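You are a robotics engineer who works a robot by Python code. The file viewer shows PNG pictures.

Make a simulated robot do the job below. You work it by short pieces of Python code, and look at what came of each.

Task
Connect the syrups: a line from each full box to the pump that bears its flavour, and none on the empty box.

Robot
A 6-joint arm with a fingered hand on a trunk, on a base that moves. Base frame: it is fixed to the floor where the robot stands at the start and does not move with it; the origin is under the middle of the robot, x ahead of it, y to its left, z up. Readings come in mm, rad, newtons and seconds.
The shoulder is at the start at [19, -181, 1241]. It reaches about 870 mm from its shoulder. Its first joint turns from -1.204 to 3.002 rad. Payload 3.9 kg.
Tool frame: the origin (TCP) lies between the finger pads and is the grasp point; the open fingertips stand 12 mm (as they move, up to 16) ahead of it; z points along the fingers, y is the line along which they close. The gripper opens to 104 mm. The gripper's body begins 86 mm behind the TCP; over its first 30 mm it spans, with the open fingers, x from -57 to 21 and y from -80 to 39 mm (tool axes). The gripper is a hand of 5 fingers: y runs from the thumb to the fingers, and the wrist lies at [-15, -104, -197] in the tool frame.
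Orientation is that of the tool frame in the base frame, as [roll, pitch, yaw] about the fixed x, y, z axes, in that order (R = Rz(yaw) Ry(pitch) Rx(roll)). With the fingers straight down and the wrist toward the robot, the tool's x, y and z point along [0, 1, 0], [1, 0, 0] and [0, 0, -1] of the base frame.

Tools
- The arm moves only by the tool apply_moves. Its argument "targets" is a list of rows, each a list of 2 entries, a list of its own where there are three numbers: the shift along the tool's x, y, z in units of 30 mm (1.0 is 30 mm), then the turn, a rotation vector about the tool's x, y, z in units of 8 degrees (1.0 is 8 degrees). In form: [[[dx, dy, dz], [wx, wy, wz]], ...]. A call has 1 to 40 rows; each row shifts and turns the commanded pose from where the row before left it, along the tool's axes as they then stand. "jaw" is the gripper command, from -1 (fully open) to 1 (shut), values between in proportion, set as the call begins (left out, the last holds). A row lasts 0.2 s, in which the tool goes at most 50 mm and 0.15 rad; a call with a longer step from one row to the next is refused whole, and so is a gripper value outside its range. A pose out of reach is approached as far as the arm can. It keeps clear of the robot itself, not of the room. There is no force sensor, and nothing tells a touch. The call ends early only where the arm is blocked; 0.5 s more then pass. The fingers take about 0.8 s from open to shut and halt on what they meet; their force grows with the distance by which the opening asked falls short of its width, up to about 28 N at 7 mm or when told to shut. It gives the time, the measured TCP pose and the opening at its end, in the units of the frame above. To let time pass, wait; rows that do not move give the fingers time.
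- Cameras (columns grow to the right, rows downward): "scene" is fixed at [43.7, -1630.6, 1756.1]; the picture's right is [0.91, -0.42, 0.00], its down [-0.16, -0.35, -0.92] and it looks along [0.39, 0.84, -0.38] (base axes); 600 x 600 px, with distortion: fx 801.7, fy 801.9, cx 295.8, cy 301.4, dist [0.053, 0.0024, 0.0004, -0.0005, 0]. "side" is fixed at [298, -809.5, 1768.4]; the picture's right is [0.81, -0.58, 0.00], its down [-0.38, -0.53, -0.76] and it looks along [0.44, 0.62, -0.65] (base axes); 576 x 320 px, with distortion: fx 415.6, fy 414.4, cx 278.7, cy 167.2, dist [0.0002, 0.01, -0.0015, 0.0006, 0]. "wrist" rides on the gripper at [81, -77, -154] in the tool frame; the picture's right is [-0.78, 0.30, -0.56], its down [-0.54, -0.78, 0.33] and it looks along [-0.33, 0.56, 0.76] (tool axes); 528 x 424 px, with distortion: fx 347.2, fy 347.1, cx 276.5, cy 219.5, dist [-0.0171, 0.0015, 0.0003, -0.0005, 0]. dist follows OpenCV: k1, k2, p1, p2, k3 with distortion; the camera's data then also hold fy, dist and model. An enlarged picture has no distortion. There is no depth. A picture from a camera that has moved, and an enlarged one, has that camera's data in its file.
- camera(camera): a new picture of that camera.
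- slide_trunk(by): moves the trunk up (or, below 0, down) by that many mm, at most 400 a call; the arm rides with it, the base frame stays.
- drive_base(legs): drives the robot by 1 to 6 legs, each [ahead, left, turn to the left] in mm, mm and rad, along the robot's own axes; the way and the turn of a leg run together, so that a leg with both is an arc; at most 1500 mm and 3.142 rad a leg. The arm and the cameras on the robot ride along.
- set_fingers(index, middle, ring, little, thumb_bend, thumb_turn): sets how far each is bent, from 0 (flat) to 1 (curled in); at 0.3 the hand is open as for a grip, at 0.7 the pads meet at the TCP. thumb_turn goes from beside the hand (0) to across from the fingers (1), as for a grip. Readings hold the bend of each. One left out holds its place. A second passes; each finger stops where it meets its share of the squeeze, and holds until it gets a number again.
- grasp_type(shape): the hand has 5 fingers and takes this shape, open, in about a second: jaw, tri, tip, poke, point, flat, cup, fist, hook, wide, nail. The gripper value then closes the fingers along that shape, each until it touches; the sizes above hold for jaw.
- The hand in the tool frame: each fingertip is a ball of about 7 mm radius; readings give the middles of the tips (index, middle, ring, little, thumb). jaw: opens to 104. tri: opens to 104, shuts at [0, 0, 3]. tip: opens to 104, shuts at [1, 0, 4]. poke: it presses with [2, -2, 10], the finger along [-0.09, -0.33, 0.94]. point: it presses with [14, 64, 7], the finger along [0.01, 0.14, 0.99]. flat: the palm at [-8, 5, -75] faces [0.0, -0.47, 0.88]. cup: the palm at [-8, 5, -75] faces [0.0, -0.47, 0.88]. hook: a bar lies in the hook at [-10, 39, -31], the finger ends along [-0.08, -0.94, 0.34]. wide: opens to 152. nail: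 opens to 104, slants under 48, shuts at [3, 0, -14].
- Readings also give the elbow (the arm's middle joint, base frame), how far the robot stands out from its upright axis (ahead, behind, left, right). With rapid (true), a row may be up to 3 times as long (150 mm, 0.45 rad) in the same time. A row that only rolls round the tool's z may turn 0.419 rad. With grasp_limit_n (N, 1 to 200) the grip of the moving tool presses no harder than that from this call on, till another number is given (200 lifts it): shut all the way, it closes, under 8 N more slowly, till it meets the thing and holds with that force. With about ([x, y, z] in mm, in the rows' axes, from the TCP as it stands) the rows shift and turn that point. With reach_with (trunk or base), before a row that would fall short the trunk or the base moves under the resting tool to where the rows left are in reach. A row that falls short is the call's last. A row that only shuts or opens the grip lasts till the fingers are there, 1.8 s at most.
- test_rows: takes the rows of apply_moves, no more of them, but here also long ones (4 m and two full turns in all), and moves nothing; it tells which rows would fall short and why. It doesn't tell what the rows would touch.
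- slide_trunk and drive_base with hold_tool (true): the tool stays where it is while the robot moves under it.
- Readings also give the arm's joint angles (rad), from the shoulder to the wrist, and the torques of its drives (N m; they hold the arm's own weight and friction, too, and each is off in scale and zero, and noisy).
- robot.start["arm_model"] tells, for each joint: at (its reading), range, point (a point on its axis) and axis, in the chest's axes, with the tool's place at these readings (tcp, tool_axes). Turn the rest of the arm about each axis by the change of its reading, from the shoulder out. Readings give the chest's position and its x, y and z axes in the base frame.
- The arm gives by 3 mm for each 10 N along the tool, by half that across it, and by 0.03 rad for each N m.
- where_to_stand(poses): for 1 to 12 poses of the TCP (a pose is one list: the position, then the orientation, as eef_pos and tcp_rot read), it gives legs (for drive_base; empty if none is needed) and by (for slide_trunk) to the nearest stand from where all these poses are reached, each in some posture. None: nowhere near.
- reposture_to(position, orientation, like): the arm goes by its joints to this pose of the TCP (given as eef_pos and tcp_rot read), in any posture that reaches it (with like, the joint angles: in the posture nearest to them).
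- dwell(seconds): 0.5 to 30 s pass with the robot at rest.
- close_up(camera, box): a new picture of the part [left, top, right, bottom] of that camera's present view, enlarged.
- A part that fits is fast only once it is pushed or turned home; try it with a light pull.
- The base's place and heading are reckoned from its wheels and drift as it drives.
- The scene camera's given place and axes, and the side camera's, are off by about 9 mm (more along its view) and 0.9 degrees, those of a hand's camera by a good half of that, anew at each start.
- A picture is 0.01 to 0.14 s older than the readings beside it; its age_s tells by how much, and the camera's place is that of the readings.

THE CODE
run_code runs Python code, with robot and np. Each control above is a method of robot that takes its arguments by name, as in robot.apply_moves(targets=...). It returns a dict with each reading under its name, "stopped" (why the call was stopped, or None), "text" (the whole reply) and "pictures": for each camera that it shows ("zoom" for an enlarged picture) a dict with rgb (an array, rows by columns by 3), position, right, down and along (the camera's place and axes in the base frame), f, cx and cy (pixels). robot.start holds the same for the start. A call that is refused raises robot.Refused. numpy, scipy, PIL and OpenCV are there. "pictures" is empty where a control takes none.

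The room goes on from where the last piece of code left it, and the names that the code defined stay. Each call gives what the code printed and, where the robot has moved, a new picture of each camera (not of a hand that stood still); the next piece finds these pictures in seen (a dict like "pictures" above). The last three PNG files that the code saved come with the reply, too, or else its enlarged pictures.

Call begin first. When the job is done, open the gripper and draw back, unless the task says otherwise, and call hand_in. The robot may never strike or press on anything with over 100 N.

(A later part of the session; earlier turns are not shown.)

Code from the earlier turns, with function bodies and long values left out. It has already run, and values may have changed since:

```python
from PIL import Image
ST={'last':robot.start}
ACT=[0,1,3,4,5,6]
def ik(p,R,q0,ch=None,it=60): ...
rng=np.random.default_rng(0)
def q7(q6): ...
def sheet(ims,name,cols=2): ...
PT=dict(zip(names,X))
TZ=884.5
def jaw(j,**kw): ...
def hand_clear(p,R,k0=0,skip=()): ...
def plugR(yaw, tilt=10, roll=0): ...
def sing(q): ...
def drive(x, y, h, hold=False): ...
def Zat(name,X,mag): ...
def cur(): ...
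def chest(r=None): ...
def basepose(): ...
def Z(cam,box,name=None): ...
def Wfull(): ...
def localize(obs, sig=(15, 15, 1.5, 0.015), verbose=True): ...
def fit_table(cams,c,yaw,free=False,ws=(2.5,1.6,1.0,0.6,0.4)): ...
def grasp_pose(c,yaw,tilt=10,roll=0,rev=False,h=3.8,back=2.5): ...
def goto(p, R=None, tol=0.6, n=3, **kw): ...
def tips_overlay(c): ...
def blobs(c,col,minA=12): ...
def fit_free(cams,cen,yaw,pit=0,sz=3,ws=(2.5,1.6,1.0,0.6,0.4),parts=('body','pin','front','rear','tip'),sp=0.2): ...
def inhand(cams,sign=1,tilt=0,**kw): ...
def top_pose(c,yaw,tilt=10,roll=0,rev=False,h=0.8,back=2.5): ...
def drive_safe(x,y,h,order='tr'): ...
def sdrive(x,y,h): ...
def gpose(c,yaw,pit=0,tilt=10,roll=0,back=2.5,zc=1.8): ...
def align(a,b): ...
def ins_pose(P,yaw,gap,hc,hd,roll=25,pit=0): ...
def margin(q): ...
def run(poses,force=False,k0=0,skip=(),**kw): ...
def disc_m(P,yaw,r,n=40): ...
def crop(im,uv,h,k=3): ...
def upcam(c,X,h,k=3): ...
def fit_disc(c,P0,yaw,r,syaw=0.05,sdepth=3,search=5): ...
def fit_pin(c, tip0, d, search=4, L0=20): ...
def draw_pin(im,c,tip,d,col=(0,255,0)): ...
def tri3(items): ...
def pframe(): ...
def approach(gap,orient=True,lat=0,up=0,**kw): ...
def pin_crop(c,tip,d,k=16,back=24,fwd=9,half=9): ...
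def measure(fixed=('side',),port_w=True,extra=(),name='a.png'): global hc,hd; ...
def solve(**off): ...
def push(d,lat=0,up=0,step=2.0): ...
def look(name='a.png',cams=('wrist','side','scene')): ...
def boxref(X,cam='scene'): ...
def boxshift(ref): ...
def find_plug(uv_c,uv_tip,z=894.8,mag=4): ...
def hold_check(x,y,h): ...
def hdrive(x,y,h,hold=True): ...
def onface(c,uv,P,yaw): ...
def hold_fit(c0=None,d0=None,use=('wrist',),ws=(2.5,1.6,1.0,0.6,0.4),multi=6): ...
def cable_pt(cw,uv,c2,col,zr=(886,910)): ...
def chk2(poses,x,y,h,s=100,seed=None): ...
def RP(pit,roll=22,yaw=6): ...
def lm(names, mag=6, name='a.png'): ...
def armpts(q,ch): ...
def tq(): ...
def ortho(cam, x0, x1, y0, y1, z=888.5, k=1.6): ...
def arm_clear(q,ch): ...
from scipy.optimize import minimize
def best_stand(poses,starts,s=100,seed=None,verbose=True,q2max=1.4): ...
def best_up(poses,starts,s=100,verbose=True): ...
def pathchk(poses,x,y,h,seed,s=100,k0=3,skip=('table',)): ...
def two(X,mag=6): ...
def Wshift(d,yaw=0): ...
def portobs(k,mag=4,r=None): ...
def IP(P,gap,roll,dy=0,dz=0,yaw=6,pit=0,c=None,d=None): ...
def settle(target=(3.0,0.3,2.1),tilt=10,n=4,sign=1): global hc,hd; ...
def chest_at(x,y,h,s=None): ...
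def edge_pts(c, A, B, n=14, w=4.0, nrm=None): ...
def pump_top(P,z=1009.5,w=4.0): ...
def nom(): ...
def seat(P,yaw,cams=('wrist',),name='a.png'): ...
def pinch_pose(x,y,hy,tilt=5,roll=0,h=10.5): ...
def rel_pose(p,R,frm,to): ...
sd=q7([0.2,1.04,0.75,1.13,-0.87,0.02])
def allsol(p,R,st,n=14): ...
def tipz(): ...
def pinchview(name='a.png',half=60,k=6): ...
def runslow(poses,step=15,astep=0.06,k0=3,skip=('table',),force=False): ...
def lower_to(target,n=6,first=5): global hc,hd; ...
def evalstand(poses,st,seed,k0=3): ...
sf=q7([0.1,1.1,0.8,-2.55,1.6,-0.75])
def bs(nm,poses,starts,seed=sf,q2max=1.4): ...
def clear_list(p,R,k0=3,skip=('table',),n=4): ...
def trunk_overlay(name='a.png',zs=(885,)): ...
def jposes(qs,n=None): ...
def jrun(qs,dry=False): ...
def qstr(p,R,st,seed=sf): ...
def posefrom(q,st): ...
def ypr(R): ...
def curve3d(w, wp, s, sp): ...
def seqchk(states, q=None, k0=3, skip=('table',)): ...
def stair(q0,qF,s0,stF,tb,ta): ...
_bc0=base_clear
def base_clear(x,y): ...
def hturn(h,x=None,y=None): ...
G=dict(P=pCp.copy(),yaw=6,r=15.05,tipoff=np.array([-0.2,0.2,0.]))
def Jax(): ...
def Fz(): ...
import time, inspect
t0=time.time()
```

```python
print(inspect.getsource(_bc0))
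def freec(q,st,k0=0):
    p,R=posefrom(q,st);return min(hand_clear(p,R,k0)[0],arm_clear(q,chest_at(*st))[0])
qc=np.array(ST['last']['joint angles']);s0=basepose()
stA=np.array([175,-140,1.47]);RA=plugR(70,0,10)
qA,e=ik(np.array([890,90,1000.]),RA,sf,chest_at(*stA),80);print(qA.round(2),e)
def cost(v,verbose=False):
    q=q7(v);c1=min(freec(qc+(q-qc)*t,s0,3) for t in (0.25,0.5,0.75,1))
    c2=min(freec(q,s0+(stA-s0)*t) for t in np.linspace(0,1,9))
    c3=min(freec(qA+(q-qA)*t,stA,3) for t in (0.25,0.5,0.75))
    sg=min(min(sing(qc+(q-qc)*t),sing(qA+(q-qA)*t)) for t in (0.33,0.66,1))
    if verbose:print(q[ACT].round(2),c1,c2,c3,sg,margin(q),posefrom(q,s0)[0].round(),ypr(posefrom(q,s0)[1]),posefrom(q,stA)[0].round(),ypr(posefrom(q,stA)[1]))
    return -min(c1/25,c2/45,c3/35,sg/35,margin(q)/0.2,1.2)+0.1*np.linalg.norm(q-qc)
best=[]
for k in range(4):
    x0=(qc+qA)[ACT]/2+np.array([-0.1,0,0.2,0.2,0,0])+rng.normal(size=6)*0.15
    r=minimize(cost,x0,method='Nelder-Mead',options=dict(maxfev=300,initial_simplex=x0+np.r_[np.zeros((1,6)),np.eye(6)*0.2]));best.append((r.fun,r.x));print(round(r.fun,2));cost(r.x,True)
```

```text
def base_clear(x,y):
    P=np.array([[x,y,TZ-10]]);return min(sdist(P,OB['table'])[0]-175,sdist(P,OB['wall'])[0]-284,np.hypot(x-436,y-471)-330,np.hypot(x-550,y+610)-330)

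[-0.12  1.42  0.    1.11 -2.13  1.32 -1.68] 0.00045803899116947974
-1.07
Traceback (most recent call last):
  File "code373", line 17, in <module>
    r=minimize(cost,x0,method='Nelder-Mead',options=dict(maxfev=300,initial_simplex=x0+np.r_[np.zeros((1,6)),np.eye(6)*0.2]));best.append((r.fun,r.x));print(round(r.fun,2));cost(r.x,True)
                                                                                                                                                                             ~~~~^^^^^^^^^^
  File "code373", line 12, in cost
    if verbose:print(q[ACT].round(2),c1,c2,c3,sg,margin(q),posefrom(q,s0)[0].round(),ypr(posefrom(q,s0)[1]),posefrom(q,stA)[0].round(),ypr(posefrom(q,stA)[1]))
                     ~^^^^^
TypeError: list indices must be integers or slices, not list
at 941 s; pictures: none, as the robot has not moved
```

```python
def cost(v,verbose=False):
    q=np.array(q7(v));c1=min(freec(qc+(q-qc)*t,s0,3) for t in (0.25,0.5,0.75,1))
    c2=min(freec(q,s0+(stA-s0)*t) for t in np.linspace(0,1,9))
    c3=min(freec(qA+(q-qA)*t,stA,3) for t in (0.25,0.5,0.75))
    sg=min(min(sing(qc+(q-qc)*t),sing(qA+(q-qA)*t)) for t in (0.33,0.66,1))
    if verbose:print(q[ACT].round(2),c1,c2,c3,round(sg),round(margin(q),2),posefrom(q,s0)[0].round(),ypr(posefrom(q,s0)[1]),posefrom(q,stA)[0].round(),ypr(posefrom(q,stA)[1]))
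    return -min(c1/25,c2/45,c3/35,sg/35,margin(q)/0.2,1.2)+0.1*np.linalg.norm(q-qc)
stA=np.array([160,-120,1.42]);qA,e=ik(np.array([890,90,990.]),RA,sf,chest_at(*stA),80);print(qA.round(2),e,sing(qA))
best=[]
for k in range(4):
    x0=(qc+qA)[ACT]/2+np.array([-0.1,0,0.2,0.2,0,0])+rng.normal(size=6)*0.15
    r=minimize(cost,x0,method='Nelder-Mead',options=dict(maxfev=300,initial_simplex=x0+np.r_[np.zeros((1,6)),np.eye(6)*0.2]));best.append((r.fun,r.x));print(round(r.fun,2));cost(r.x,True)
```

```text
[ 0.05  1.3   0.    1.06 -2.29  1.36 -1.79] 6.703124962471192e-05 48.58559120539343
0.25
[-0.31  1.53  1.21 -2.12  1.53 -0.99] 25.3 -9.1 52.2 16 0.48 [ 837. -662. 1012.] [-10.3   4.6  -1.2] [ 883.   13. 1012.] [34.7  4.6 -1.2]
-1.05
[ 0.52  1.36  1.91 -2.39  1.76 -1.9 ] 29.3 144.6 85.7 41 0.25 [ 864. -381. 1257.] [62.8 10.9 -9.6] [ 703.  230. 1257.] [107.8  10.9  -9.6]
-1.11
[ 0.5   1.41  1.68 -2.62  1.64 -1.3 ] 30.0 111.0 53.5 42 0.25 [ 960. -479. 1290.] [22.1 38.9 -6.7] [ 840.  229. 1290.] [67.1 38.9 -6.7]
-1.07
[ 0.59  1.4   1.55 -2.55  1.67 -1.88] 30.0 109.5 52.8 42 0.32 [ 950. -502. 1285.] [ 40.5  17.2 -10.6] [ 849.  205. 1285.] [ 85.5  17.2 -10.6]
at 941 s; pictures: none, as the robot has not moved
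```

```python
qhi=np.array(q7([0.28,1.38,1.72,-2.42,1.62,-1.45]))
cost(qhi[ACT],True)
for t in np.linspace(0,1,9):
    q=qc+(qhi-qc)*t;p,R=posefrom(q,s0);print(p.round(),ypr(R),hand_clear(p,R,0,('table',)),arm_clear(q,chest_at(*s0)),round(sing(q)))
for t in np.linspace(0,1,9):
    s=s0+(stA-s0)*t;p,R=posefrom(qhi,s);print(p.round(),ypr(R),hand_clear(p,R,0,('table',)),arm_clear(qhi,chest_at(*s)),round(base_clear(*s[:2])))
```

```text
[ 0.28  1.38  1.72 -2.42  1.62 -1.45] 9.0 43.0 71.0 42 0.39 [ 906. -433. 1168.] [37.2 19.6 -1. ] [ 769.  223. 1168.] [82.2 19.6 -1. ]
[ 821. -472.  969.] [ 3.6  9.  17.8] (35.5, 'ti', 'pC') (131.4, 'fore', 'pCpipe') 54
[ 836. -463.  992.] [ 8.9 11.  16.7] (18.2, 'pipI', 'pC') (147.1, 'fore', 'pCpipe') 52
[ 849. -456. 1015.] [13.9 12.9 15.2] (2.6, 'ti', 'pC') (160.7, 'fore', 'panel') 51
[ 862. -449. 1039.] [18.6 14.7 13.3] (15.8, 'tm', 'pC') (174.5, 'fore', 'panel') 49
[ 873. -444. 1064.] [23.  16.2 11. ] (11.4, 'ti', 'pCpipe') (190.6, 'fore', 'panel') 48
[ 883. -440. 1089.] [27.  17.4  8.4] (15.5, 'ti', 'pCpipe') (208.6, 'fore', 'panel') 47
[ 892. -436. 1115.] [30.8 18.4  5.5] (37.4, 'tm', 'pCpipe') (220.9, 'up', 'tonic') 45
[ 900. -434. 1141.] [34.2 19.2  2.4] (48.9, 'ti', 'panel') (223.2, 'up', 'tonic') 44
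[ 906. -433. 1168.] [37.2 19.6 -1. ] (58.0, 'ti', 'panel') (225.7, 'up', 'tonic') 42
[ 906. -433. 1168.] [37.2 19.6 -1. ] (58.0, 'ti', 'panel') (225.7, 'up', 'tonic') 44
[ 912. -351. 1168.] [42.9 19.6 -1. ] (48.2, 'ti', 'panel') (207.1, 'up', 'tonic') 52
[ 912. -267. 1168.] [48.5 19.6 -1. ] (43.8, 'ti', 'panel') (188.6, 'up', 'tonic') 59
[ 904. -183. 1168.] [54.1 19.6 -1. ] (43.0, 'ti', 'panel') (176.1, 'up', 'tonic') 67
[ 891.  -99. 1168.] [59.7 19.6 -1. ] (45.4, 'tm', 'panel') (164.0, 'up', 'tonic') 74
[ 870.  -15. 1168.] [65.3 19.6 -1. ] (83.7, 'pipR', 'panel') (163.1, 'up', 'tonic') 81
[ 843.   66. 1168.] [71.  19.6 -1. ] (106.7, 'pipI', 'part') (163.1, 'up', 'tonic') 89
[ 809.  146. 1168.] [76.6 19.6 -1. ] (130.5, 'pipI', 'part') (167.4, 'up', 'tonic') 96
[ 769.  223. 1168.] [82.2 19.6 -1. ] (119.7, 'tt', 'cola') (164.5, 'up', 'lemon') 103
at 941 s; pictures: none, as the robot has not moved
```

```python
s1=s0+[-70,-5,0]
ok=drive_safe(*s1)
if ok:
    drive(*s1)
    s0=basepose();qc=np.array(ST['last']['joint angles'])
    for t in np.linspace(0,1,7):
        q=qc+(qhi-qc)*t;p,R=posefrom(q,s0);print(p.round(),ypr(R),hand_clear(p,R,0,('table',)),arm_clear(q,chest_at(*s0)),round(sing(q)))
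    cs=seat(G['P'],6,('wrist','scene','side'))
```

```text
drive check [(34.5, 'ti', 'pC'), (133.0, 'fore', 'tonic')] 44
t 943.0 pos [ 726.  -489.3  965.6] rot [-2.826 -0.147 -0.015] w 40.3 stop None
  base [ 162.282 -251.13     0.637]
[ 752. -478.  969.] [ 3.7  8.9 17.7] (65.7, 'neck', 'tonic') (136.1, 'fore', 'tonic') 54
[ 771. -466.  999.] [10.7 11.6 16.2] (68.3, 'thumb', 'tonic') (154.3, 'fore', 'tonic') 52
[ 788. -457. 1031.] [17.2 14.1 13.9] (63.3, 'pipI', 'pC') (176.4, 'fore', 'tonic') 50
[ 804. -449. 1064.] [23.1 16.1 11. ] (64.6, 'ti', 'pC') (200.9, 'fore', 'tonic') 48
[ 817. -444. 1098.] [28.4 17.8  7.4] (72.2, 'ti', 'pCpipe') (227.0, 'fore', 'tonic') 46
[ 828. -440. 1132.] [33.2 19.   3.4] (83.1, 'ti', 'pCpipe') (245.3, 'up', 'tonic') 44
[ 836. -438. 1168.] [37.3 19.6 -1. ] (108.3, 'ti', 'pCpipe') (249.4, 'up', 'tonic') 42
at 943 s; pictures: scene, wrist, side, a.png
```

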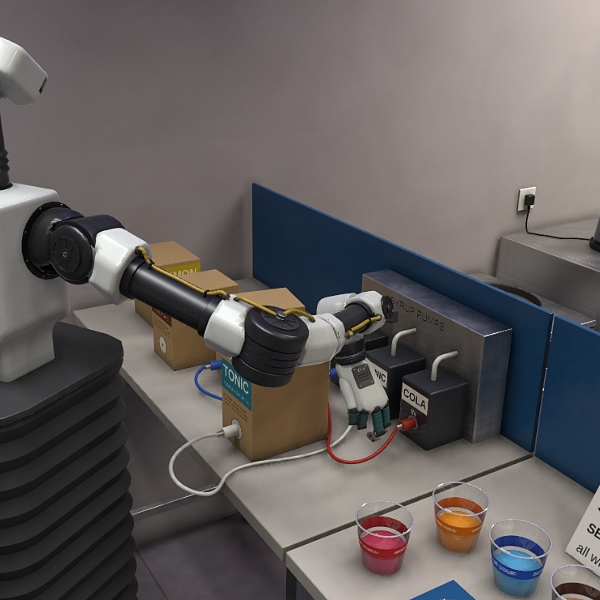

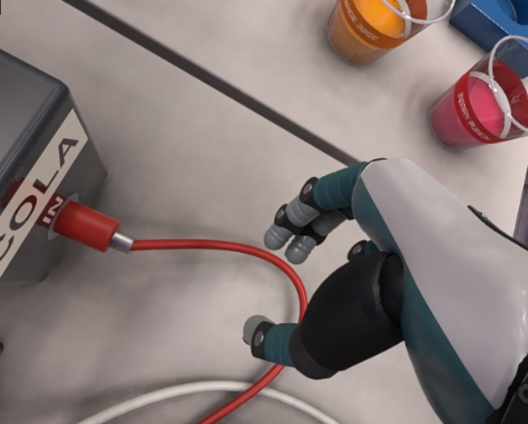

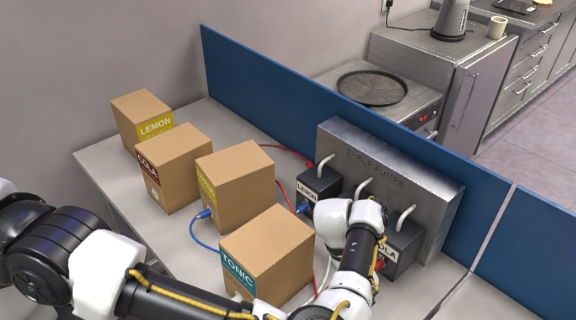

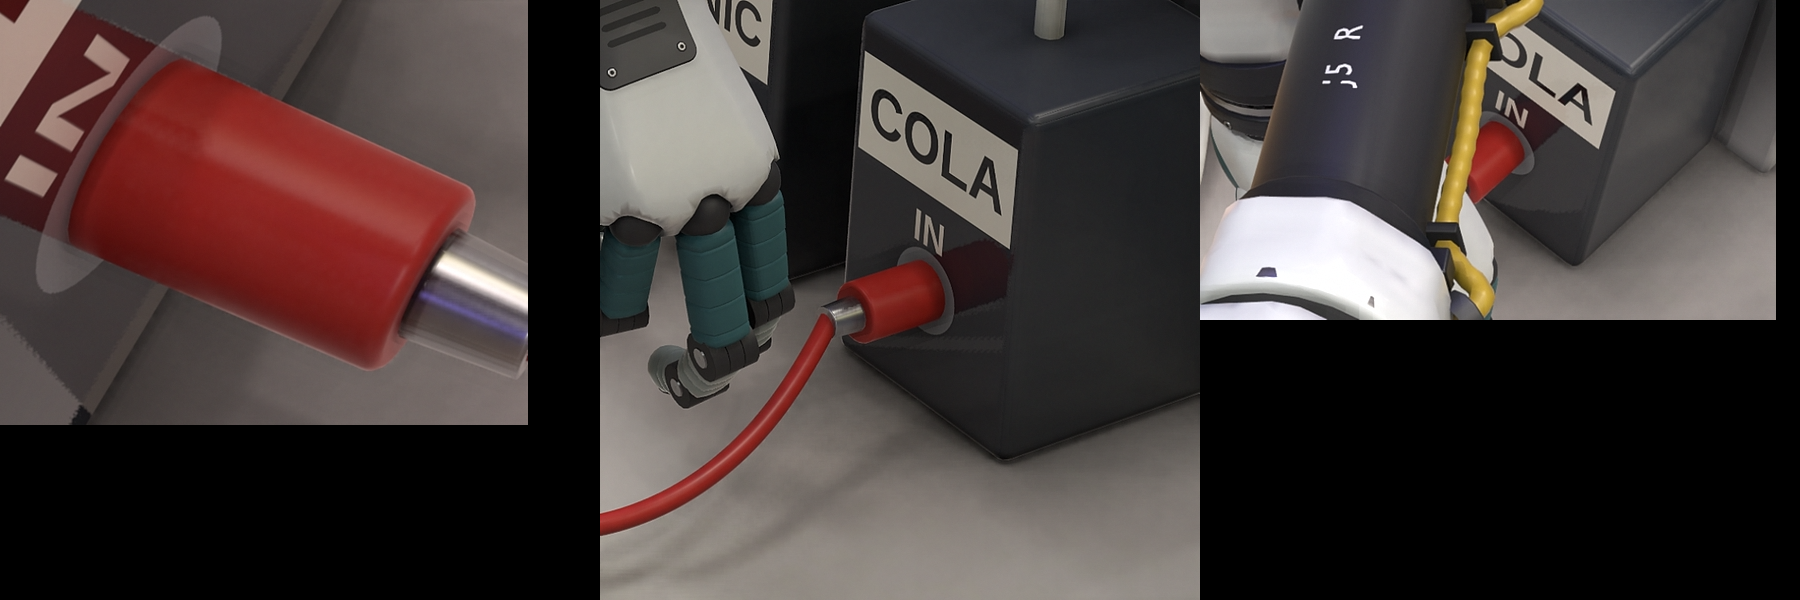

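```python
ok=jrun([qhi])
if ok:
    b=basepose()
    if drive_safe(160,-140,1.2): drive(160,-140,1.2)
    print(cur()[0].round(),ypr(cur()[1]))
```

```text
6 rows; min clearance (63.0, 'pipI', 'pC')
every row is in reach
fingertips at the last pose, as now bent (base frame): [[835.0, -467.0, 1164.0], [821.0, -477.0, 1159.0], [773.0, -470.0, 1209.0], [763.0, -476.0, 1211.0], [797.0, -428.0, 1161.0]]
[0.291, 1.368, 0.0, 1.719, -2.433, 1.635, -1.461] [ 838. -437. 1167.] [-453.0, 5.0]
drive check [(65.4, 'ti', 'panel'), (163.5, 'up', 'tonic')] 106
t 947.2 pos [ 823.4   40.4 1164.8] rot [ 3.124 -0.338  1.172] w 40.3 stop None
  base [ 157.99  -137.907    1.19 ]
[ 833.   57. 1168.] [68.5 19.4 -1. ]
at 947 s; pictures: scene, wrist, side
```

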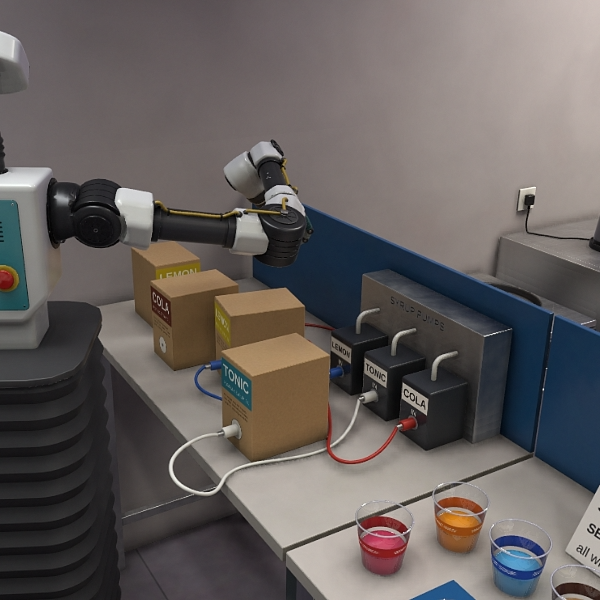

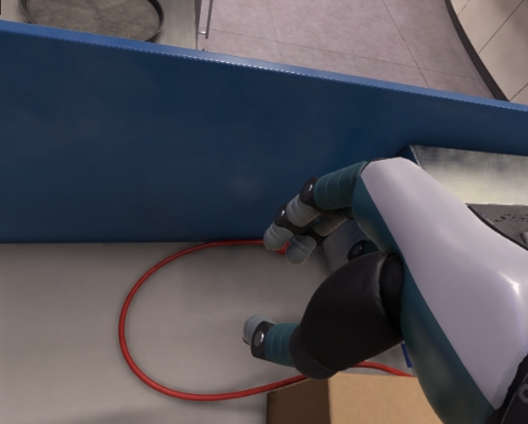

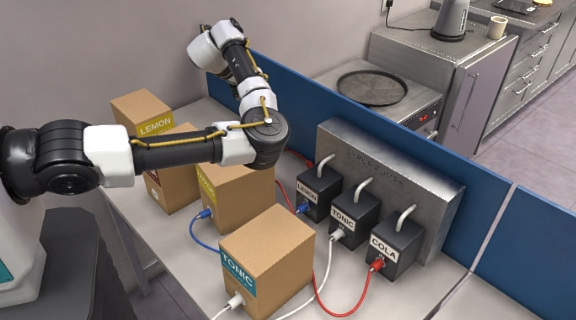

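```python
PT['LbBL']=np.array([791.5,-5.2,884.5])
L=lm(['LtBL','LbBL'],mag=4)
w=Wfull();Image.fromarray(ortho(w,720,1040,-150,300,888.1,2.2)).save('b.png')
```

```text
LtBL [263.3 264.3] px/mm 4.5
LbBL [263.9 317.7] px/mm 2.9
at 947 s; pictures: a.png, b.png
```

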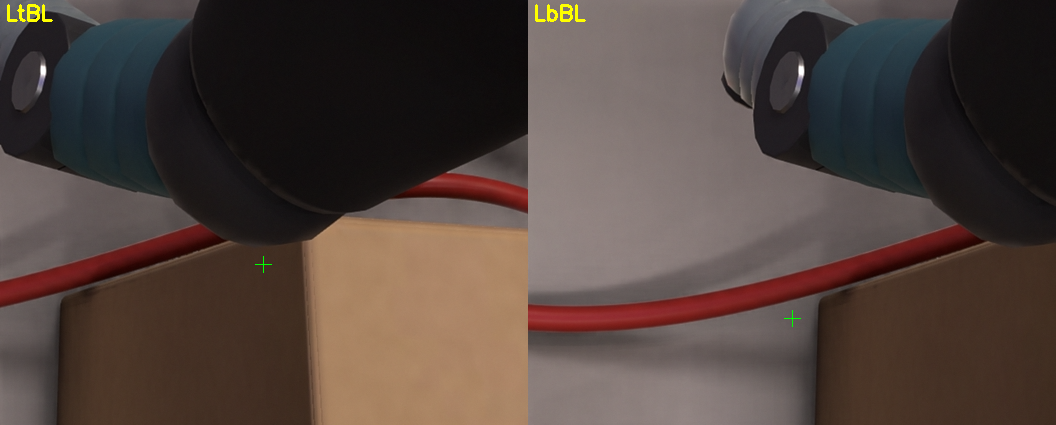

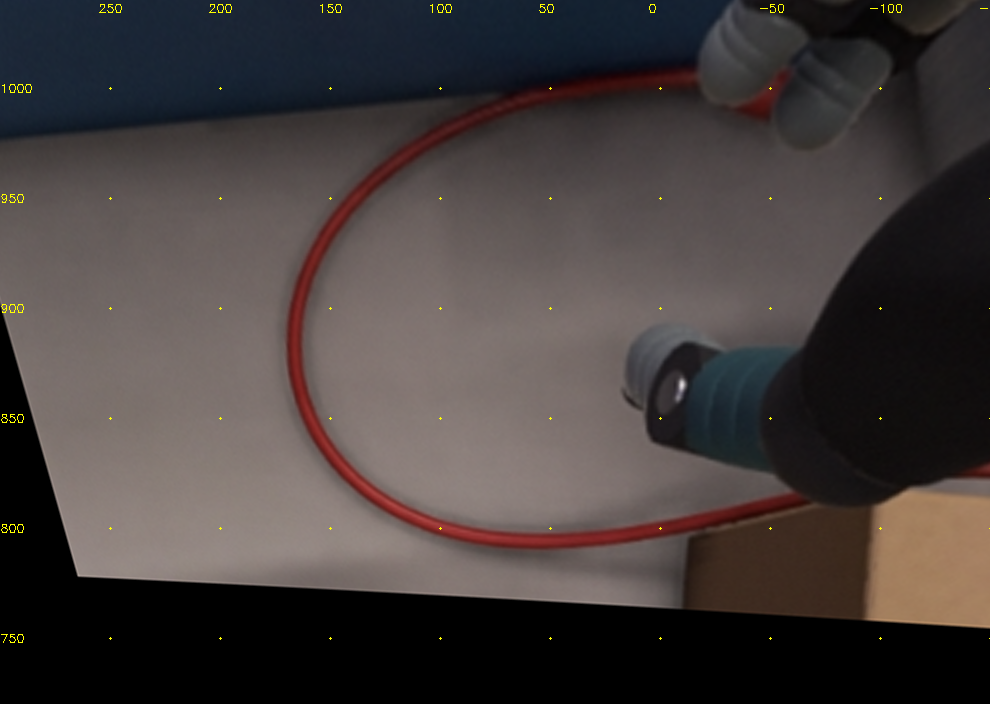

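```python
localize([(L['LbBL'][0],np.array([290,298.]),PT['LbBL']),(L['LtBL'][0],np.array([303,216.]),PT['LtBL'])],sig=(15,15,1.0,0.006))
jaw(0.95,grasp_limit_n=12)
stA=np.array([165,-130,1.44]);RA=plugR(70,0,5)
if drive_safe(*stA): drive(*stA)
qA,e=ik(np.array([885,100,1000.]),RA,sf,chest(),80);print(qA.round(2),e,sing(qA))
qc=np.array(ST['last']['joint angles']);s0=basepose()
for t in np.linspace(0,1,7):
    q=qc+(qA-qc)*t;p,R=posefrom(q,s0);print(p.round(),ypr(R),hand_clear(p,R,0,('table',)),arm_clear(q,chest_at(*s0)),round(sing(q)))
```

```text
loc shift [-6.7  9.  -0.2] yaw -0.01 res mm [ 0.4 -2.  -0.5  2.2]
jaw 0.95 w 2.3 [0.69, 0.69, 0.95, 0.96, 0.69, 1.0] [[8.9, 8.3, 3.1], [-9.3, 8.4, 4.8], [-25.3, -7.0, -55.5], [-35.8, -7.8, -61.9], [0.3, -9.4, 2.6]]
drive check [(109.8, 'tm', 'lemon'), (161.5, 'up', 'tonic')] 100
t 952.1 pos [ 775.5  195.1 1163.8] rot [ 3.127 -0.339  1.413] w 2.2 stop None
  base [ 164.081 -130.089    1.426]
[ 0.08  1.28  0.    1.16 -2.42  1.43 -1.71] 3.221724128538751e-05 54.37761116853297
[ 771.  216. 1168.] [82.2 19.4 -1.1] (118.8, 'tt', 'cola') (161.1, 'up', 'lemon') 44
[ 793.  206. 1141.] [80.4 16.3  0.5] (110.2, 'thumb', 'cola') (155.1, 'up', 'lemon') 47
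[ 814.  192. 1112.] [78.5 13.1  1.8] (105.3, 'thumb', 'cola') (149.1, 'up', 'lemon') 49
[ 835.  173. 1083.] [76.4  9.9  3. ] (98.7, 'pipI', 'part') (143.2, 'up', 'lemon') 51
[ 854.  151. 1054.] [74.3  6.7  3.9] (81.7, 'pipI', 'part') (137.5, 'up', 'lemon') 53
[ 871.  125. 1025.] [72.1  3.4  4.5] (66.7, 'pipI', 'part') (131.8, 'el', 'lemon') 54
[887.  95. 998.] [69.8  0.   5. ] (54.0, 'pipI', 'part') (119.4, 'el', 'lemon') 54
at 952 s; pictures: scene, wrist, side
```

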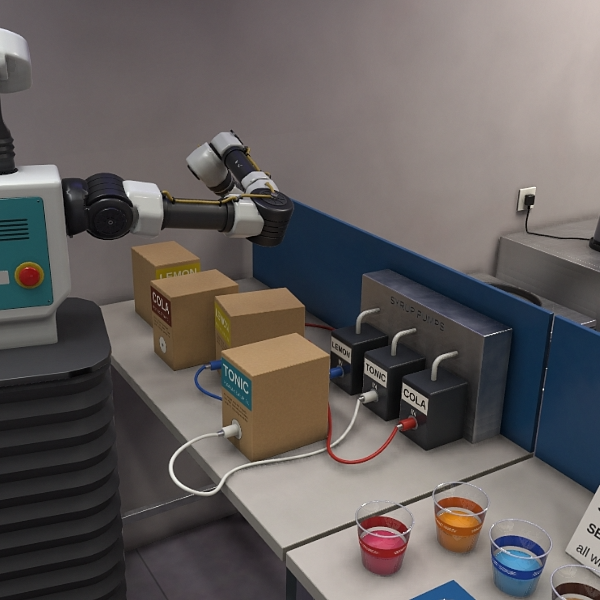

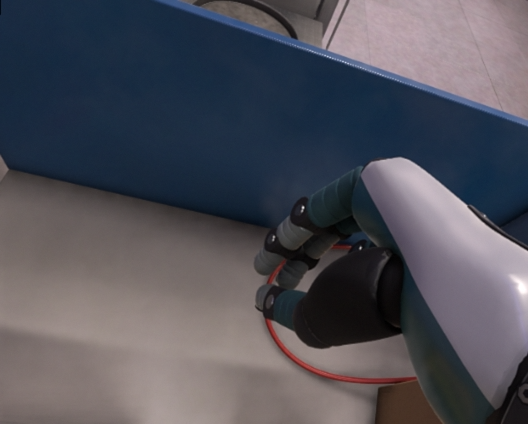

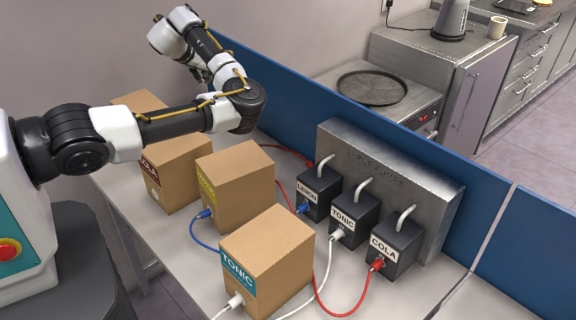

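```python
if jrun([qA]):
    runslow([(np.array([880,110,930.]),RA)],step=25)
    print(tipz())
    w=Wfull();Image.fromarray(ortho(w,720,1040,-100,350,888.1,2.0)).save('b.png')
```

```text
7 rows; min clearance (51.0, 'pipI', 'part')
every row is in reach
fingertips at the last pose, as now bent (base frame): [[898.0, 77.0, 989.0], [892.0, 61.0, 989.0], [877.0, 49.0, 1049.0], [872.0, 38.0, 1056.0], [879.0, 75.0, 992.0]]
[0.086, 1.276, 0.0, 1.152, -2.424, 1.433, -1.716] [889.  99. 997.] [-453.0, 5.0]
at [881.3 109.4 929.6] err [ 1.3 -0.6 -0.4] w 2.2 [0.162, 1.1, 0.0, 1.065, -2.62, 1.379, -1.737] None
[[891.8 115.1  34.3]
 [885.6  98.   32.6]
 [872.4 113.   36.3]]
at 956 s; pictures: scene, wrist, side, b.png
```

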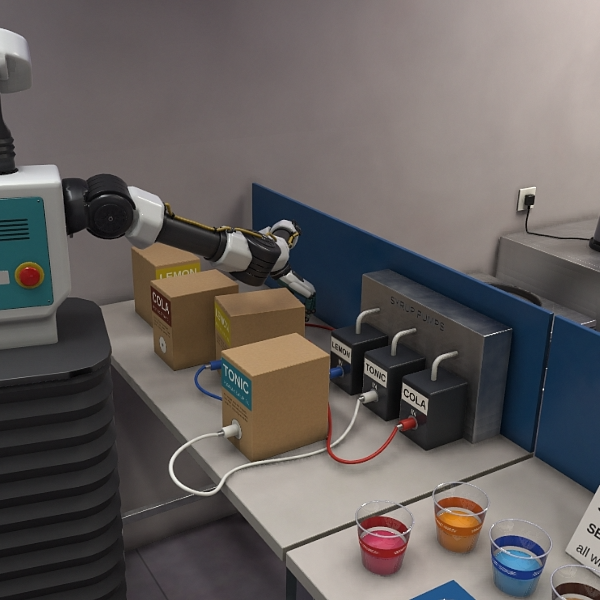

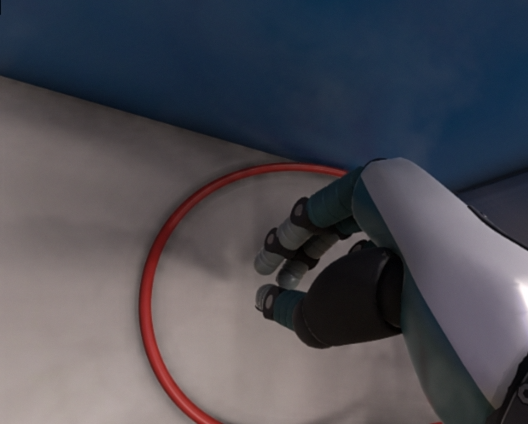

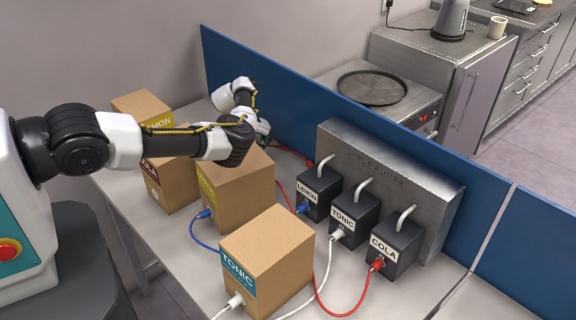

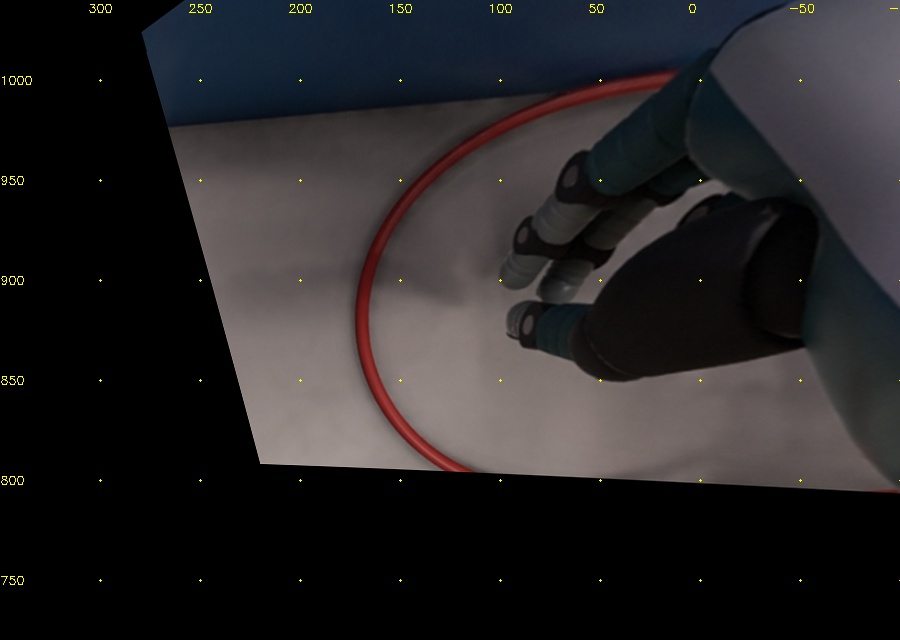

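```python
b=basepose()
for st in (b,b+[0,30,-0.05],b+[0,50,-0.05]):
    R1=plugR(72,-4,2)
    seqchk([(None,None,st),([880,130,897],R1,st),([875,180,897],R1,st+[0,30,0]),([860,300,897],R1,st+[-12,150,0]),([850,400,897],R1,st+[-15,230,0])]);print()
```

```text
[881. 109. 930.] [ 164.08 -130.09    1.43] e 0.0 m 0.22 sg 73 b 100 [ 0.19  1.08  1.04 -2.64  1.37 -1.76] (57.8, 'pipI', 'part') (56.9, 'el', 'lemon')
[880. 130. 897.] [ 164.08 -130.09    1.43] e 12.9 m 0.00 sg 73 b 100 [ 0.36  0.93  0.89 -2.86  1.36 -1.87] (47.3, 'wrist', 'cola') (23.9, 'el', 'lemon')
[875. 180. 897.] [ 164.08 -100.09    1.43] e 39.9 m 0.00 sg 71 b 97 [ 0.44  0.88  0.85 -2.86  1.37 -1.88] (47.4, 'wrist', 'cola') (22.0, 'el', 'lemon')
[860. 300. 897.] [152.08  19.91   1.43] e 39.7 m 0.00 sg 71 b 96 [ 0.43  0.89  0.87 -2.86  1.38 -1.87] (42.4, 'wrist', 'far') (20.7, 'el', 'cola')
[850. 400. 897.] [149.08  99.91   1.43] e 63.3 m 0.00 sg 71 b 91 [ 0.5   0.84  0.84 -2.86  1.39 -1.88] (42.7, 'wrist', 'far') (20.0, 'el', 'cola')

[881. 109. 930.] [ 164.08 -100.09    1.38] e 0.0 m 0.23 sg 73 b 97 [ 0.16  1.09  1.09 -2.62  1.37 -1.76] (57.8, 'pipI', 'part') (56.9, 'el', 'lemon')
[880. 130. 897.] [ 164.08 -100.09    1.38] e 5.1 m 0.00 sg 76 b 97 [ 0.32  0.93  0.97 -2.86  1.37 -1.87] (47.3, 'wrist', 'cola') (21.7, 'el', 'lemon')
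[875. 180. 897.] [164.08 -70.09   1.38] e 31.0 m 0.00 sg 78 b 94 [ 0.39  0.89  0.93 -2.86  1.38 -1.88] (47.4, 'wrist', 'cola') (18.7, 'el', 'lemon')
[860. 300. 897.] [152.08  49.91   1.38] e 30.8 m 0.00 sg 78 b 93 [ 0.38  0.89  0.95 -2.86  1.39 -1.88] (42.4, 'wrist', 'far') (17.3, 'el', 'cola')
[850. 400. 897.] [149.08 129.91   1.38] e 53.8 m 0.00 sg 78 b 88 [ 0.44  0.84  0.93 -2.86  1.41 -1.89] (42.7, 'wrist', 'far') (16.1, 'el', 'cola')

[881. 109. 930.] [164.08 -80.09   1.38] e 0.0 m 0.24 sg 70 b 95 [ 0.05  1.15  1.13 -2.53  1.33 -1.72] (57.8, 'pipI', 'part') (58.2, 'el', 'lemon')
[880. 130. 897.] [164.08 -80.09   1.38] e 0.0 m 0.06 sg 72 b 95 [ 0.23  0.98  1.02 -2.8   1.36 -1.83] (47.3, 'wrist', 'cola') (27.2, 'el', 'lemon')
[875. 180. 897.] [164.08 -50.09   1.38] e 2.6 m 0.00 sg 80 b 92 [ 0.3   0.93  1.   -2.86  1.38 -1.85] (47.4, 'wrist', 'cola') (22.4, 'el', 'lemon')
[860. 300. 897.] [152.08  69.91   1.38] e 2.4 m 0.00 sg 80 b 91 [ 0.29  0.94  1.01 -2.86  1.39 -1.84] (42.4, 'wrist', 'far') (20.8, 'el', 'cola')
[850. 400. 897.] [149.08 149.91   1.38] e 26.4 m 0.00 sg 81 b 83 [ 0.36  0.89  0.99 -2.86  1.41 -1.86] (42.7, 'wrist', 'far') (18.5, 'el', 'cola')
at 956 s; pictures: none, as the robot has not moved
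```

```python
p,R=cur()
for R1 in (plugR(72,-3,3),plugR(80,-2,4)):
  for st in ([150,-40,1.40],[140,-20,1.38],[150,-70,1.47],[160,-20,1.38],[170,-100,1.52]):
    print(st,qstr(p,R,st),'|',qstr([880,130,897],R1,st),round(base_clear(*st[:2])))
```

```text
[150, -40, 1.4] [-0.25  1.34  1.13 -2.27  1.15 -1.63] cl  97 sg 48 m0.59 | [ 0.    1.13  1.04 -2.56  1.24 -1.77] cl  53 sg 70 m0.30 105
[140, -20, 1.38] [-0.27  1.35  1.1  -2.24  1.11 -1.66] cl  97 sg 46 m0.62 | [-0.01  1.14  1.02 -2.54  1.21 -1.8 ] cl  55 sg 69 m0.32 113
[150, -70, 1.47] [-0.32  1.37  1.09 -2.2   1.12 -1.59] cl 101 sg 41 m0.66 | [-0.02  1.16  0.99 -2.53  1.23 -1.74] cl  58 sg 66 m0.34 108
[160, -20, 1.38] [-0.39  1.42  1.2  -2.19  1.09 -1.54] cl 105 sg 37 m0.68 | [-0.09  1.17  1.12 -2.51  1.24 -1.71] cl  60 sg 69 m0.35 93
[170, -100, 1.52] [-0.39  1.41  1.13 -2.16  1.13 -1.49] cl 106 sg 36 m0.70 | [-0.06  1.17  1.04 -2.51  1.27 -1.66] cl  61 sg 66 m0.35 91
[150, -40, 1.4] [-0.25  1.34  1.13 -2.27  1.15 -1.63] cl  97 sg 48 m0.59 | [-0.09  1.18  1.06 -2.45  1.11 -1.85] cl  63 sg 67 m0.41 105
[140, -20, 1.38] [-0.27  1.35  1.1  -2.24  1.11 -1.66] cl  97 sg 46 m0.62 | [-0.11  1.19  1.04 -2.43  1.08 -1.89] cl  65 sg 66 m0.43 113
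[150, -70, 1.47] [-0.32  1.37  1.09 -2.2   1.12 -1.59] cl 101 sg 41 m0.66 | [-0.13  1.21  1.02 -2.41  1.1  -1.82] cl  68 sg 63 m0.45 108
[160, -20, 1.38] [-0.39  1.42  1.2  -2.19  1.09 -1.54] cl 105 sg 37 m0.68 | [-0.19  1.23  1.14 -2.41  1.1  -1.79] cl  70 sg 65 m0.45 93
[170, -100, 1.52] [-0.39  1.41  1.13 -2.16  1.13 -1.49] cl 106 sg 36 m0.70 | [-0.17  1.23  1.07 -2.4   1.13 -1.73] cl  70 sg 62 m0.46 91
at 956 s; pictures: none, as the robot has not moved
```

```python
hturn(1.42,160,-60)
print(ST['last']['stands out'])
R1=plugR(76,-3,3)
runslow([(np.array([880,130,905.]),R1)],step=12)
print(tipz())
p,R=cur();ft0=np.array(ST['last']['fingertips'])
goto(p-[0,0,tipz()[:,2].min()-1.5],R1,step=3,n=1)
print(tipz(),np.array(ST['last']['fingertips'])-ft0)
Image.fromarray(Zat('wrist',cur()[0],2.5)['rgb']).save('a.png')
```

```text
hold check err 0.0 marg 0.24 sing 49 base 97 (59.2, 'el', 'lemon') [-0.25  1.33  1.15 -2.29  1.18 -1.59]
  base [159.4  -63.5    1.42] tool [881.2 109.4 929.9] None
[324.0, 324.0, 284.0, 737.0]
at [880.7 129.6 906. ] err [ 0.7 -0.4  1. ] w 2.2 [-0.065, 1.18, 0.0, 1.121, -2.512, 1.246, -1.74] None
[[890.6 136.1  10.4]
 [886.3 118.4   9.7]
 [871.5 132.1  12.4]]
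goto 1 at [879.8 128.6 896.9] err [-0.9 -1.  -0.9] [-0.   0.3 -0.3] w 2.2 None
[[889.8 135.1   1.3]
 [885.3 117.3   0.6]
 [870.6 131.1   3.3]] [[0. 0. 0.]
 [0. 0. 0.]
 [0. 0. 0.]
 [0. 0. 0.]
 [0. 0. 0.]]
at 960 s; pictures: scene, wrist, side, a.png
```

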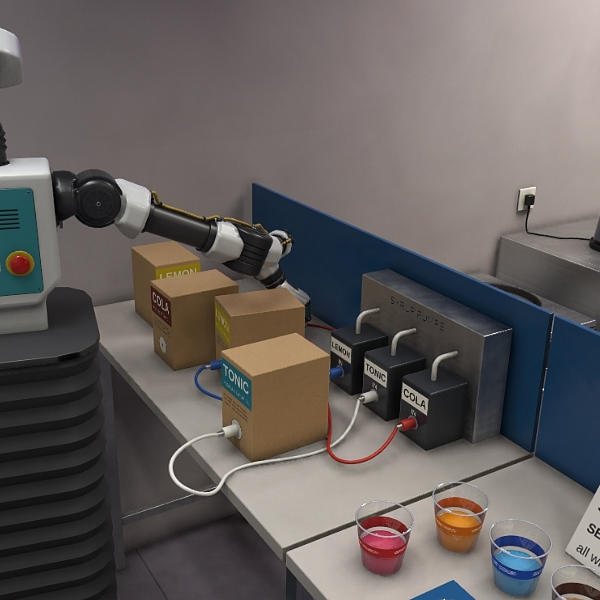

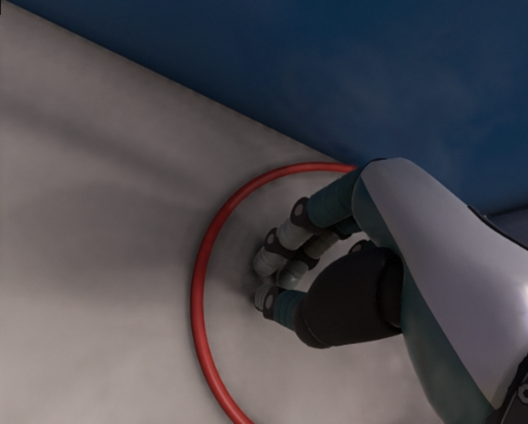

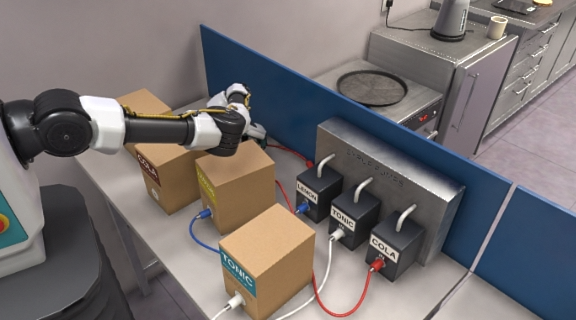

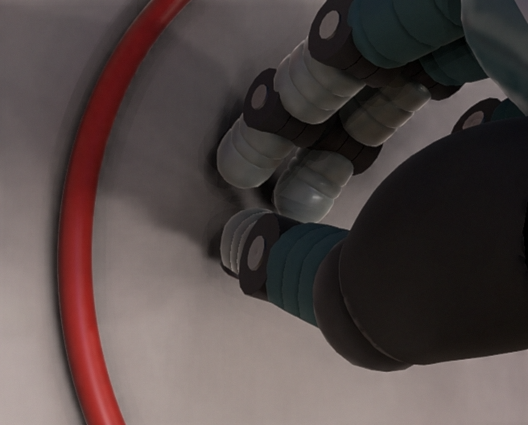

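```python
p,R=cur()
runslow([(np.array([874,190,897.5]),R1)],step=8)
print(tipz(),np.array(ST['last']['fingertips'])-ft0)
w=Wfull();Image.fromarray(ortho(w,720,1040,-50,400,888.1,1.6)).save('b.png')
```

```text
at [873.2 193.  898.8] err [-0.8  3.   1.3] w 2.2 [0.246, 0.986, 0.0, 0.997, -2.786, 1.323, -1.864] None
[[883.1 199.6   3.4]
 [878.9 181.9   2.5]
 [864.  195.4   5.1]] [[0. 0. 0.]
 [0. 0. 0.]
 [0. 0. 0.]
 [0. 0. 0.]
 [0. 0. 0.]]
at 962 s; pictures: scene, wrist, side, b.png
```

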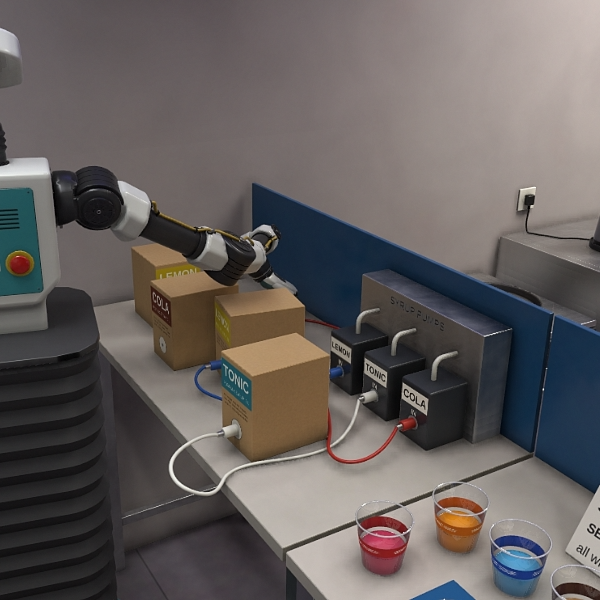

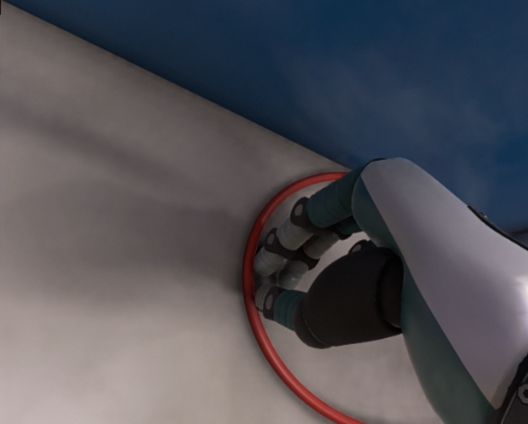

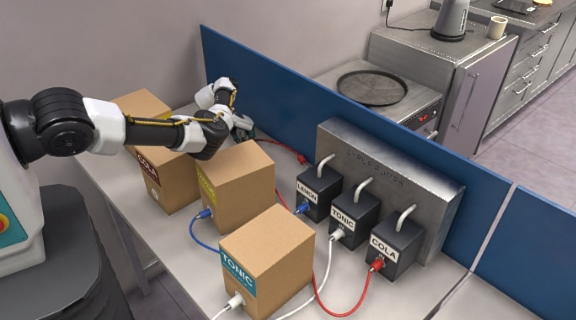

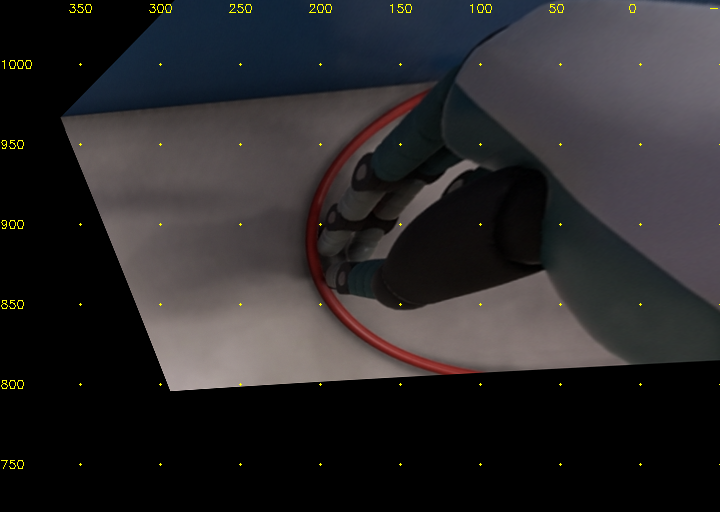

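```python
hturn(1.42,150,35)
p,R=cur();print(tipz())
runslow([(np.array([p[0],p[1],896.8]),R1),(np.array([858,260,896.5]),R1)],step=8)
print(tipz(),np.array(ST['last']['fingertips'])-ft0)
c1=Zat('side',[930,130,890],3)
sheet([Wfull()['rgb'],c1['rgb']],'a.png')
```

```text
hold check err 0.0 marg 0.08 sing 60 base 97 (31.7, 'el', 'lemon') [-0.25  1.26  1.13 -2.39  1.11 -1.69]
  base [151.32  35.05   1.41] tool [873.1 189.3 899.4] None
[[883.1 199.6   4. ]
 [878.9 181.9   3.1]
 [863.7 196.    5.1]]
at [858.9 257.8 899.2] err [ 0.9 -2.2  2.7] w 1.3 [0.089, 1.066, 0.0, 1.094, -2.67, 1.316, -1.789] None
[[868.  264.1   2.3]
 [864.5 246.6   3. ]
 [850.7 258.9   4.9]] [[-0.3 -0.7  1.5]
 [ 0.   0.   0. ]
 [ 0.   0.   0. ]
 [ 0.   0.   0. ]
 [-1.   1.4  0.6]]
at 968 s; pictures: scene, wrist, side, a.png
```

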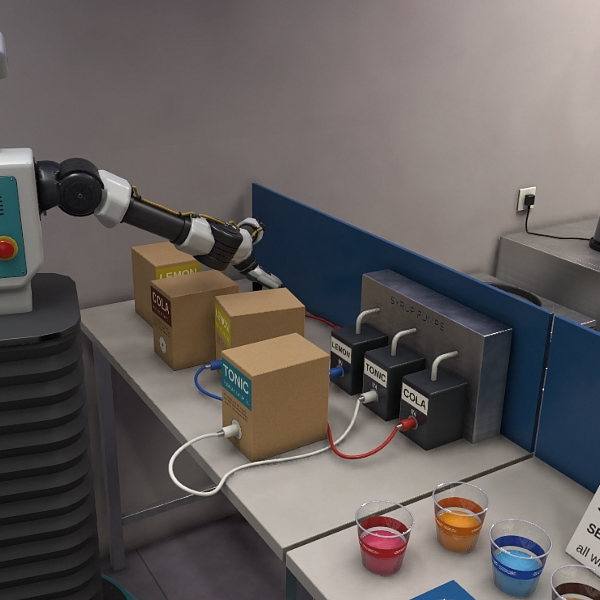

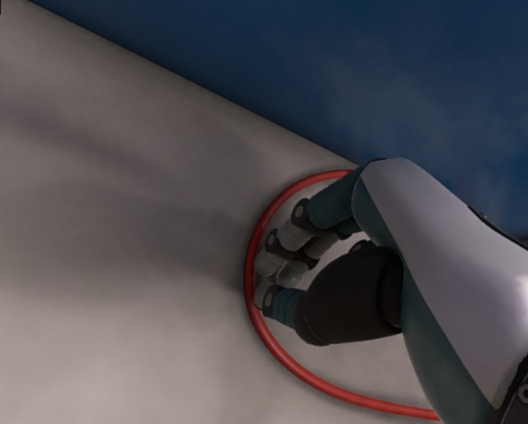

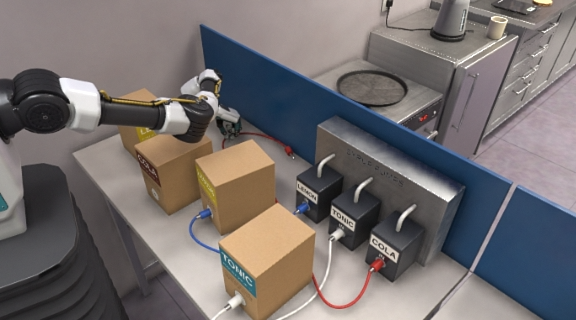

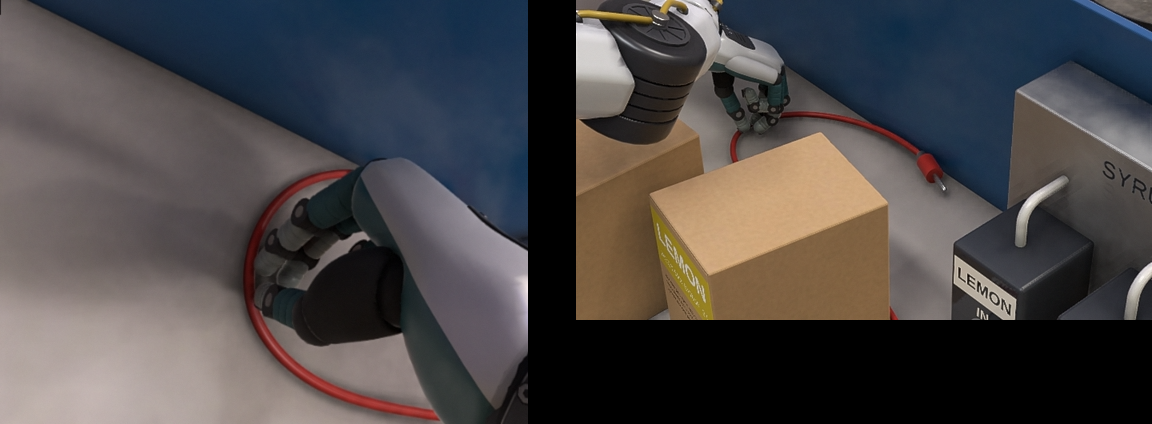

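```python
b=basepose()
R2_=plugR(80,-3,12)
seqchk([([800,280,897.5],R2_,b)])
seqchk([([800,280,897.5],plugR(80,0,8),b)])
seqchk([([800,280,897.5],plugR(80,0,12),b+[-30,20,0])])
for hy,tilt,roll in ((-30,15,20),(-20,15,10),(-40,20,25)):
    poses=[pinch_pose(890,250,hy,tilt,roll,100),pinch_pose(890,250,hy,tilt,roll)]
    bs('pinch %d'%hy,poses,[(150,100,1.4),(120,120,1.5)],sf)
    print(clear_list(*poses[1],3,n=3))
```

```text
[800. 280. 898.] [152.01  35.8    1.41] e 0.0 m 0.19 sg 80 b 95 [ 0.09  1.05  1.18 -2.53  1.37 -1.85] (18.4, 'wrist', 'far') (36.6, 'el', 'cola')
[800. 280. 898.] [152.01  35.8    1.41] e 0.0 m 0.19 sg 80 b 95 [ 0.02  1.07  1.26 -2.56  1.33 -1.73] (1.7, 'wrist', 'far') (37.6, 'el', 'cola')
[800. 280. 898.] [122.01  55.8    1.41] e 0.0 m 0.20 sg 74 b 98 [ 0.01  1.12  1.11 -2.41  1.23 -1.86] (16.4, 'wrist', 'far') (39.0, 'el', 'cola')
pinch -30 hand (29.7, 'cam', 'part') score 1.24 stand (169,113,1.41) [([0.04, 1.29, 0.96, -2.1, 1.7, -0.1], (47.8, 'fore', 'part'), 43), ([0.19, 1.08, 0.75, -2.36, 1.58, -0.2], (46.6, 'fore', 'part'), 55)]
[(30, 'cam', 'part'), (122, 'wrist', 'far'), (139, 'palm2', 'cola')]
pinch -20 hand (13.2, 'cam', 'part') score 1.09 stand (155,160,1.42) [([-0.02, 1.32, 0.9, -2.16, 1.74, -0.35], (45.3, 'fore', 'part'), 38), ([0.19, 1.1, 0.67, -2.47, 1.62, -0.45], (44.8, 'fore', 'part'), 48)]
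[(13, 'cam', 'part'), (126, 'wrist', 'far'), (143, 'palm2', 'cola')]
pinch -40 hand (56.7, 'cam', 'part') score 1.30 stand (157,104,1.43) [([0.09, 1.26, 0.92, -2.16, 1.68, 0.13], (57.3, 'fore', 'part'), 46), ([0.23, 1.06, 0.7, -2.4, 1.54, 0.03], (46.9, 'el', 'cola'), 53)]
[(57, 'cam', 'part'), (111, 'wrist', 'far'), (140, 'palm2', 'cola')]
at 968 s; pictures: none, as the robot has not moved
```

```python
R2_=plugR(80,-3,13)
p,R=cur();ftm=np.array(ST['last']['fingertips'])[[0,1,4]]
def lowz(R): return TZ+7-(ftm@R.T)[:,2].min()
print(lowz(R2_),(ftm@R2_.T)[:,2])
runslow([(np.array([845,272,lowz(plugR(78,-3,7))+0.5]),plugR(78,-3,7)),(np.array([808,288,lowz(R2_)+0.3]),R2_)],step=7)
print(tipz(),np.array(ST['last']['fingertips'])-ft0)
c1=Zat('side',[900,180,890],3)
sheet([Wfull()['rgb'],c1['rgb']],'a.png')
```

```text
898.1241412116449 [-6.624 -6.086 -1.278]
at [810.9 289.7 900. ] err [2.9 1.7 1.5] w 0.6 [0.117, 1.047, 0.0, 1.124, -2.515, 1.36, -1.885] None
[[817.9 297.5   1.8]
 [816.3 279.    2.3]
 [802.4 290.3   7.2]] [[ 0.3 -1.4  1.7]
 [ 0.   0.   0. ]
 [ 0.   0.   0. ]
 [ 0.   0.   0. ]
 [-1.   1.4  0.6]]
at 970 s; pictures: scene, wrist, side, a.png
```

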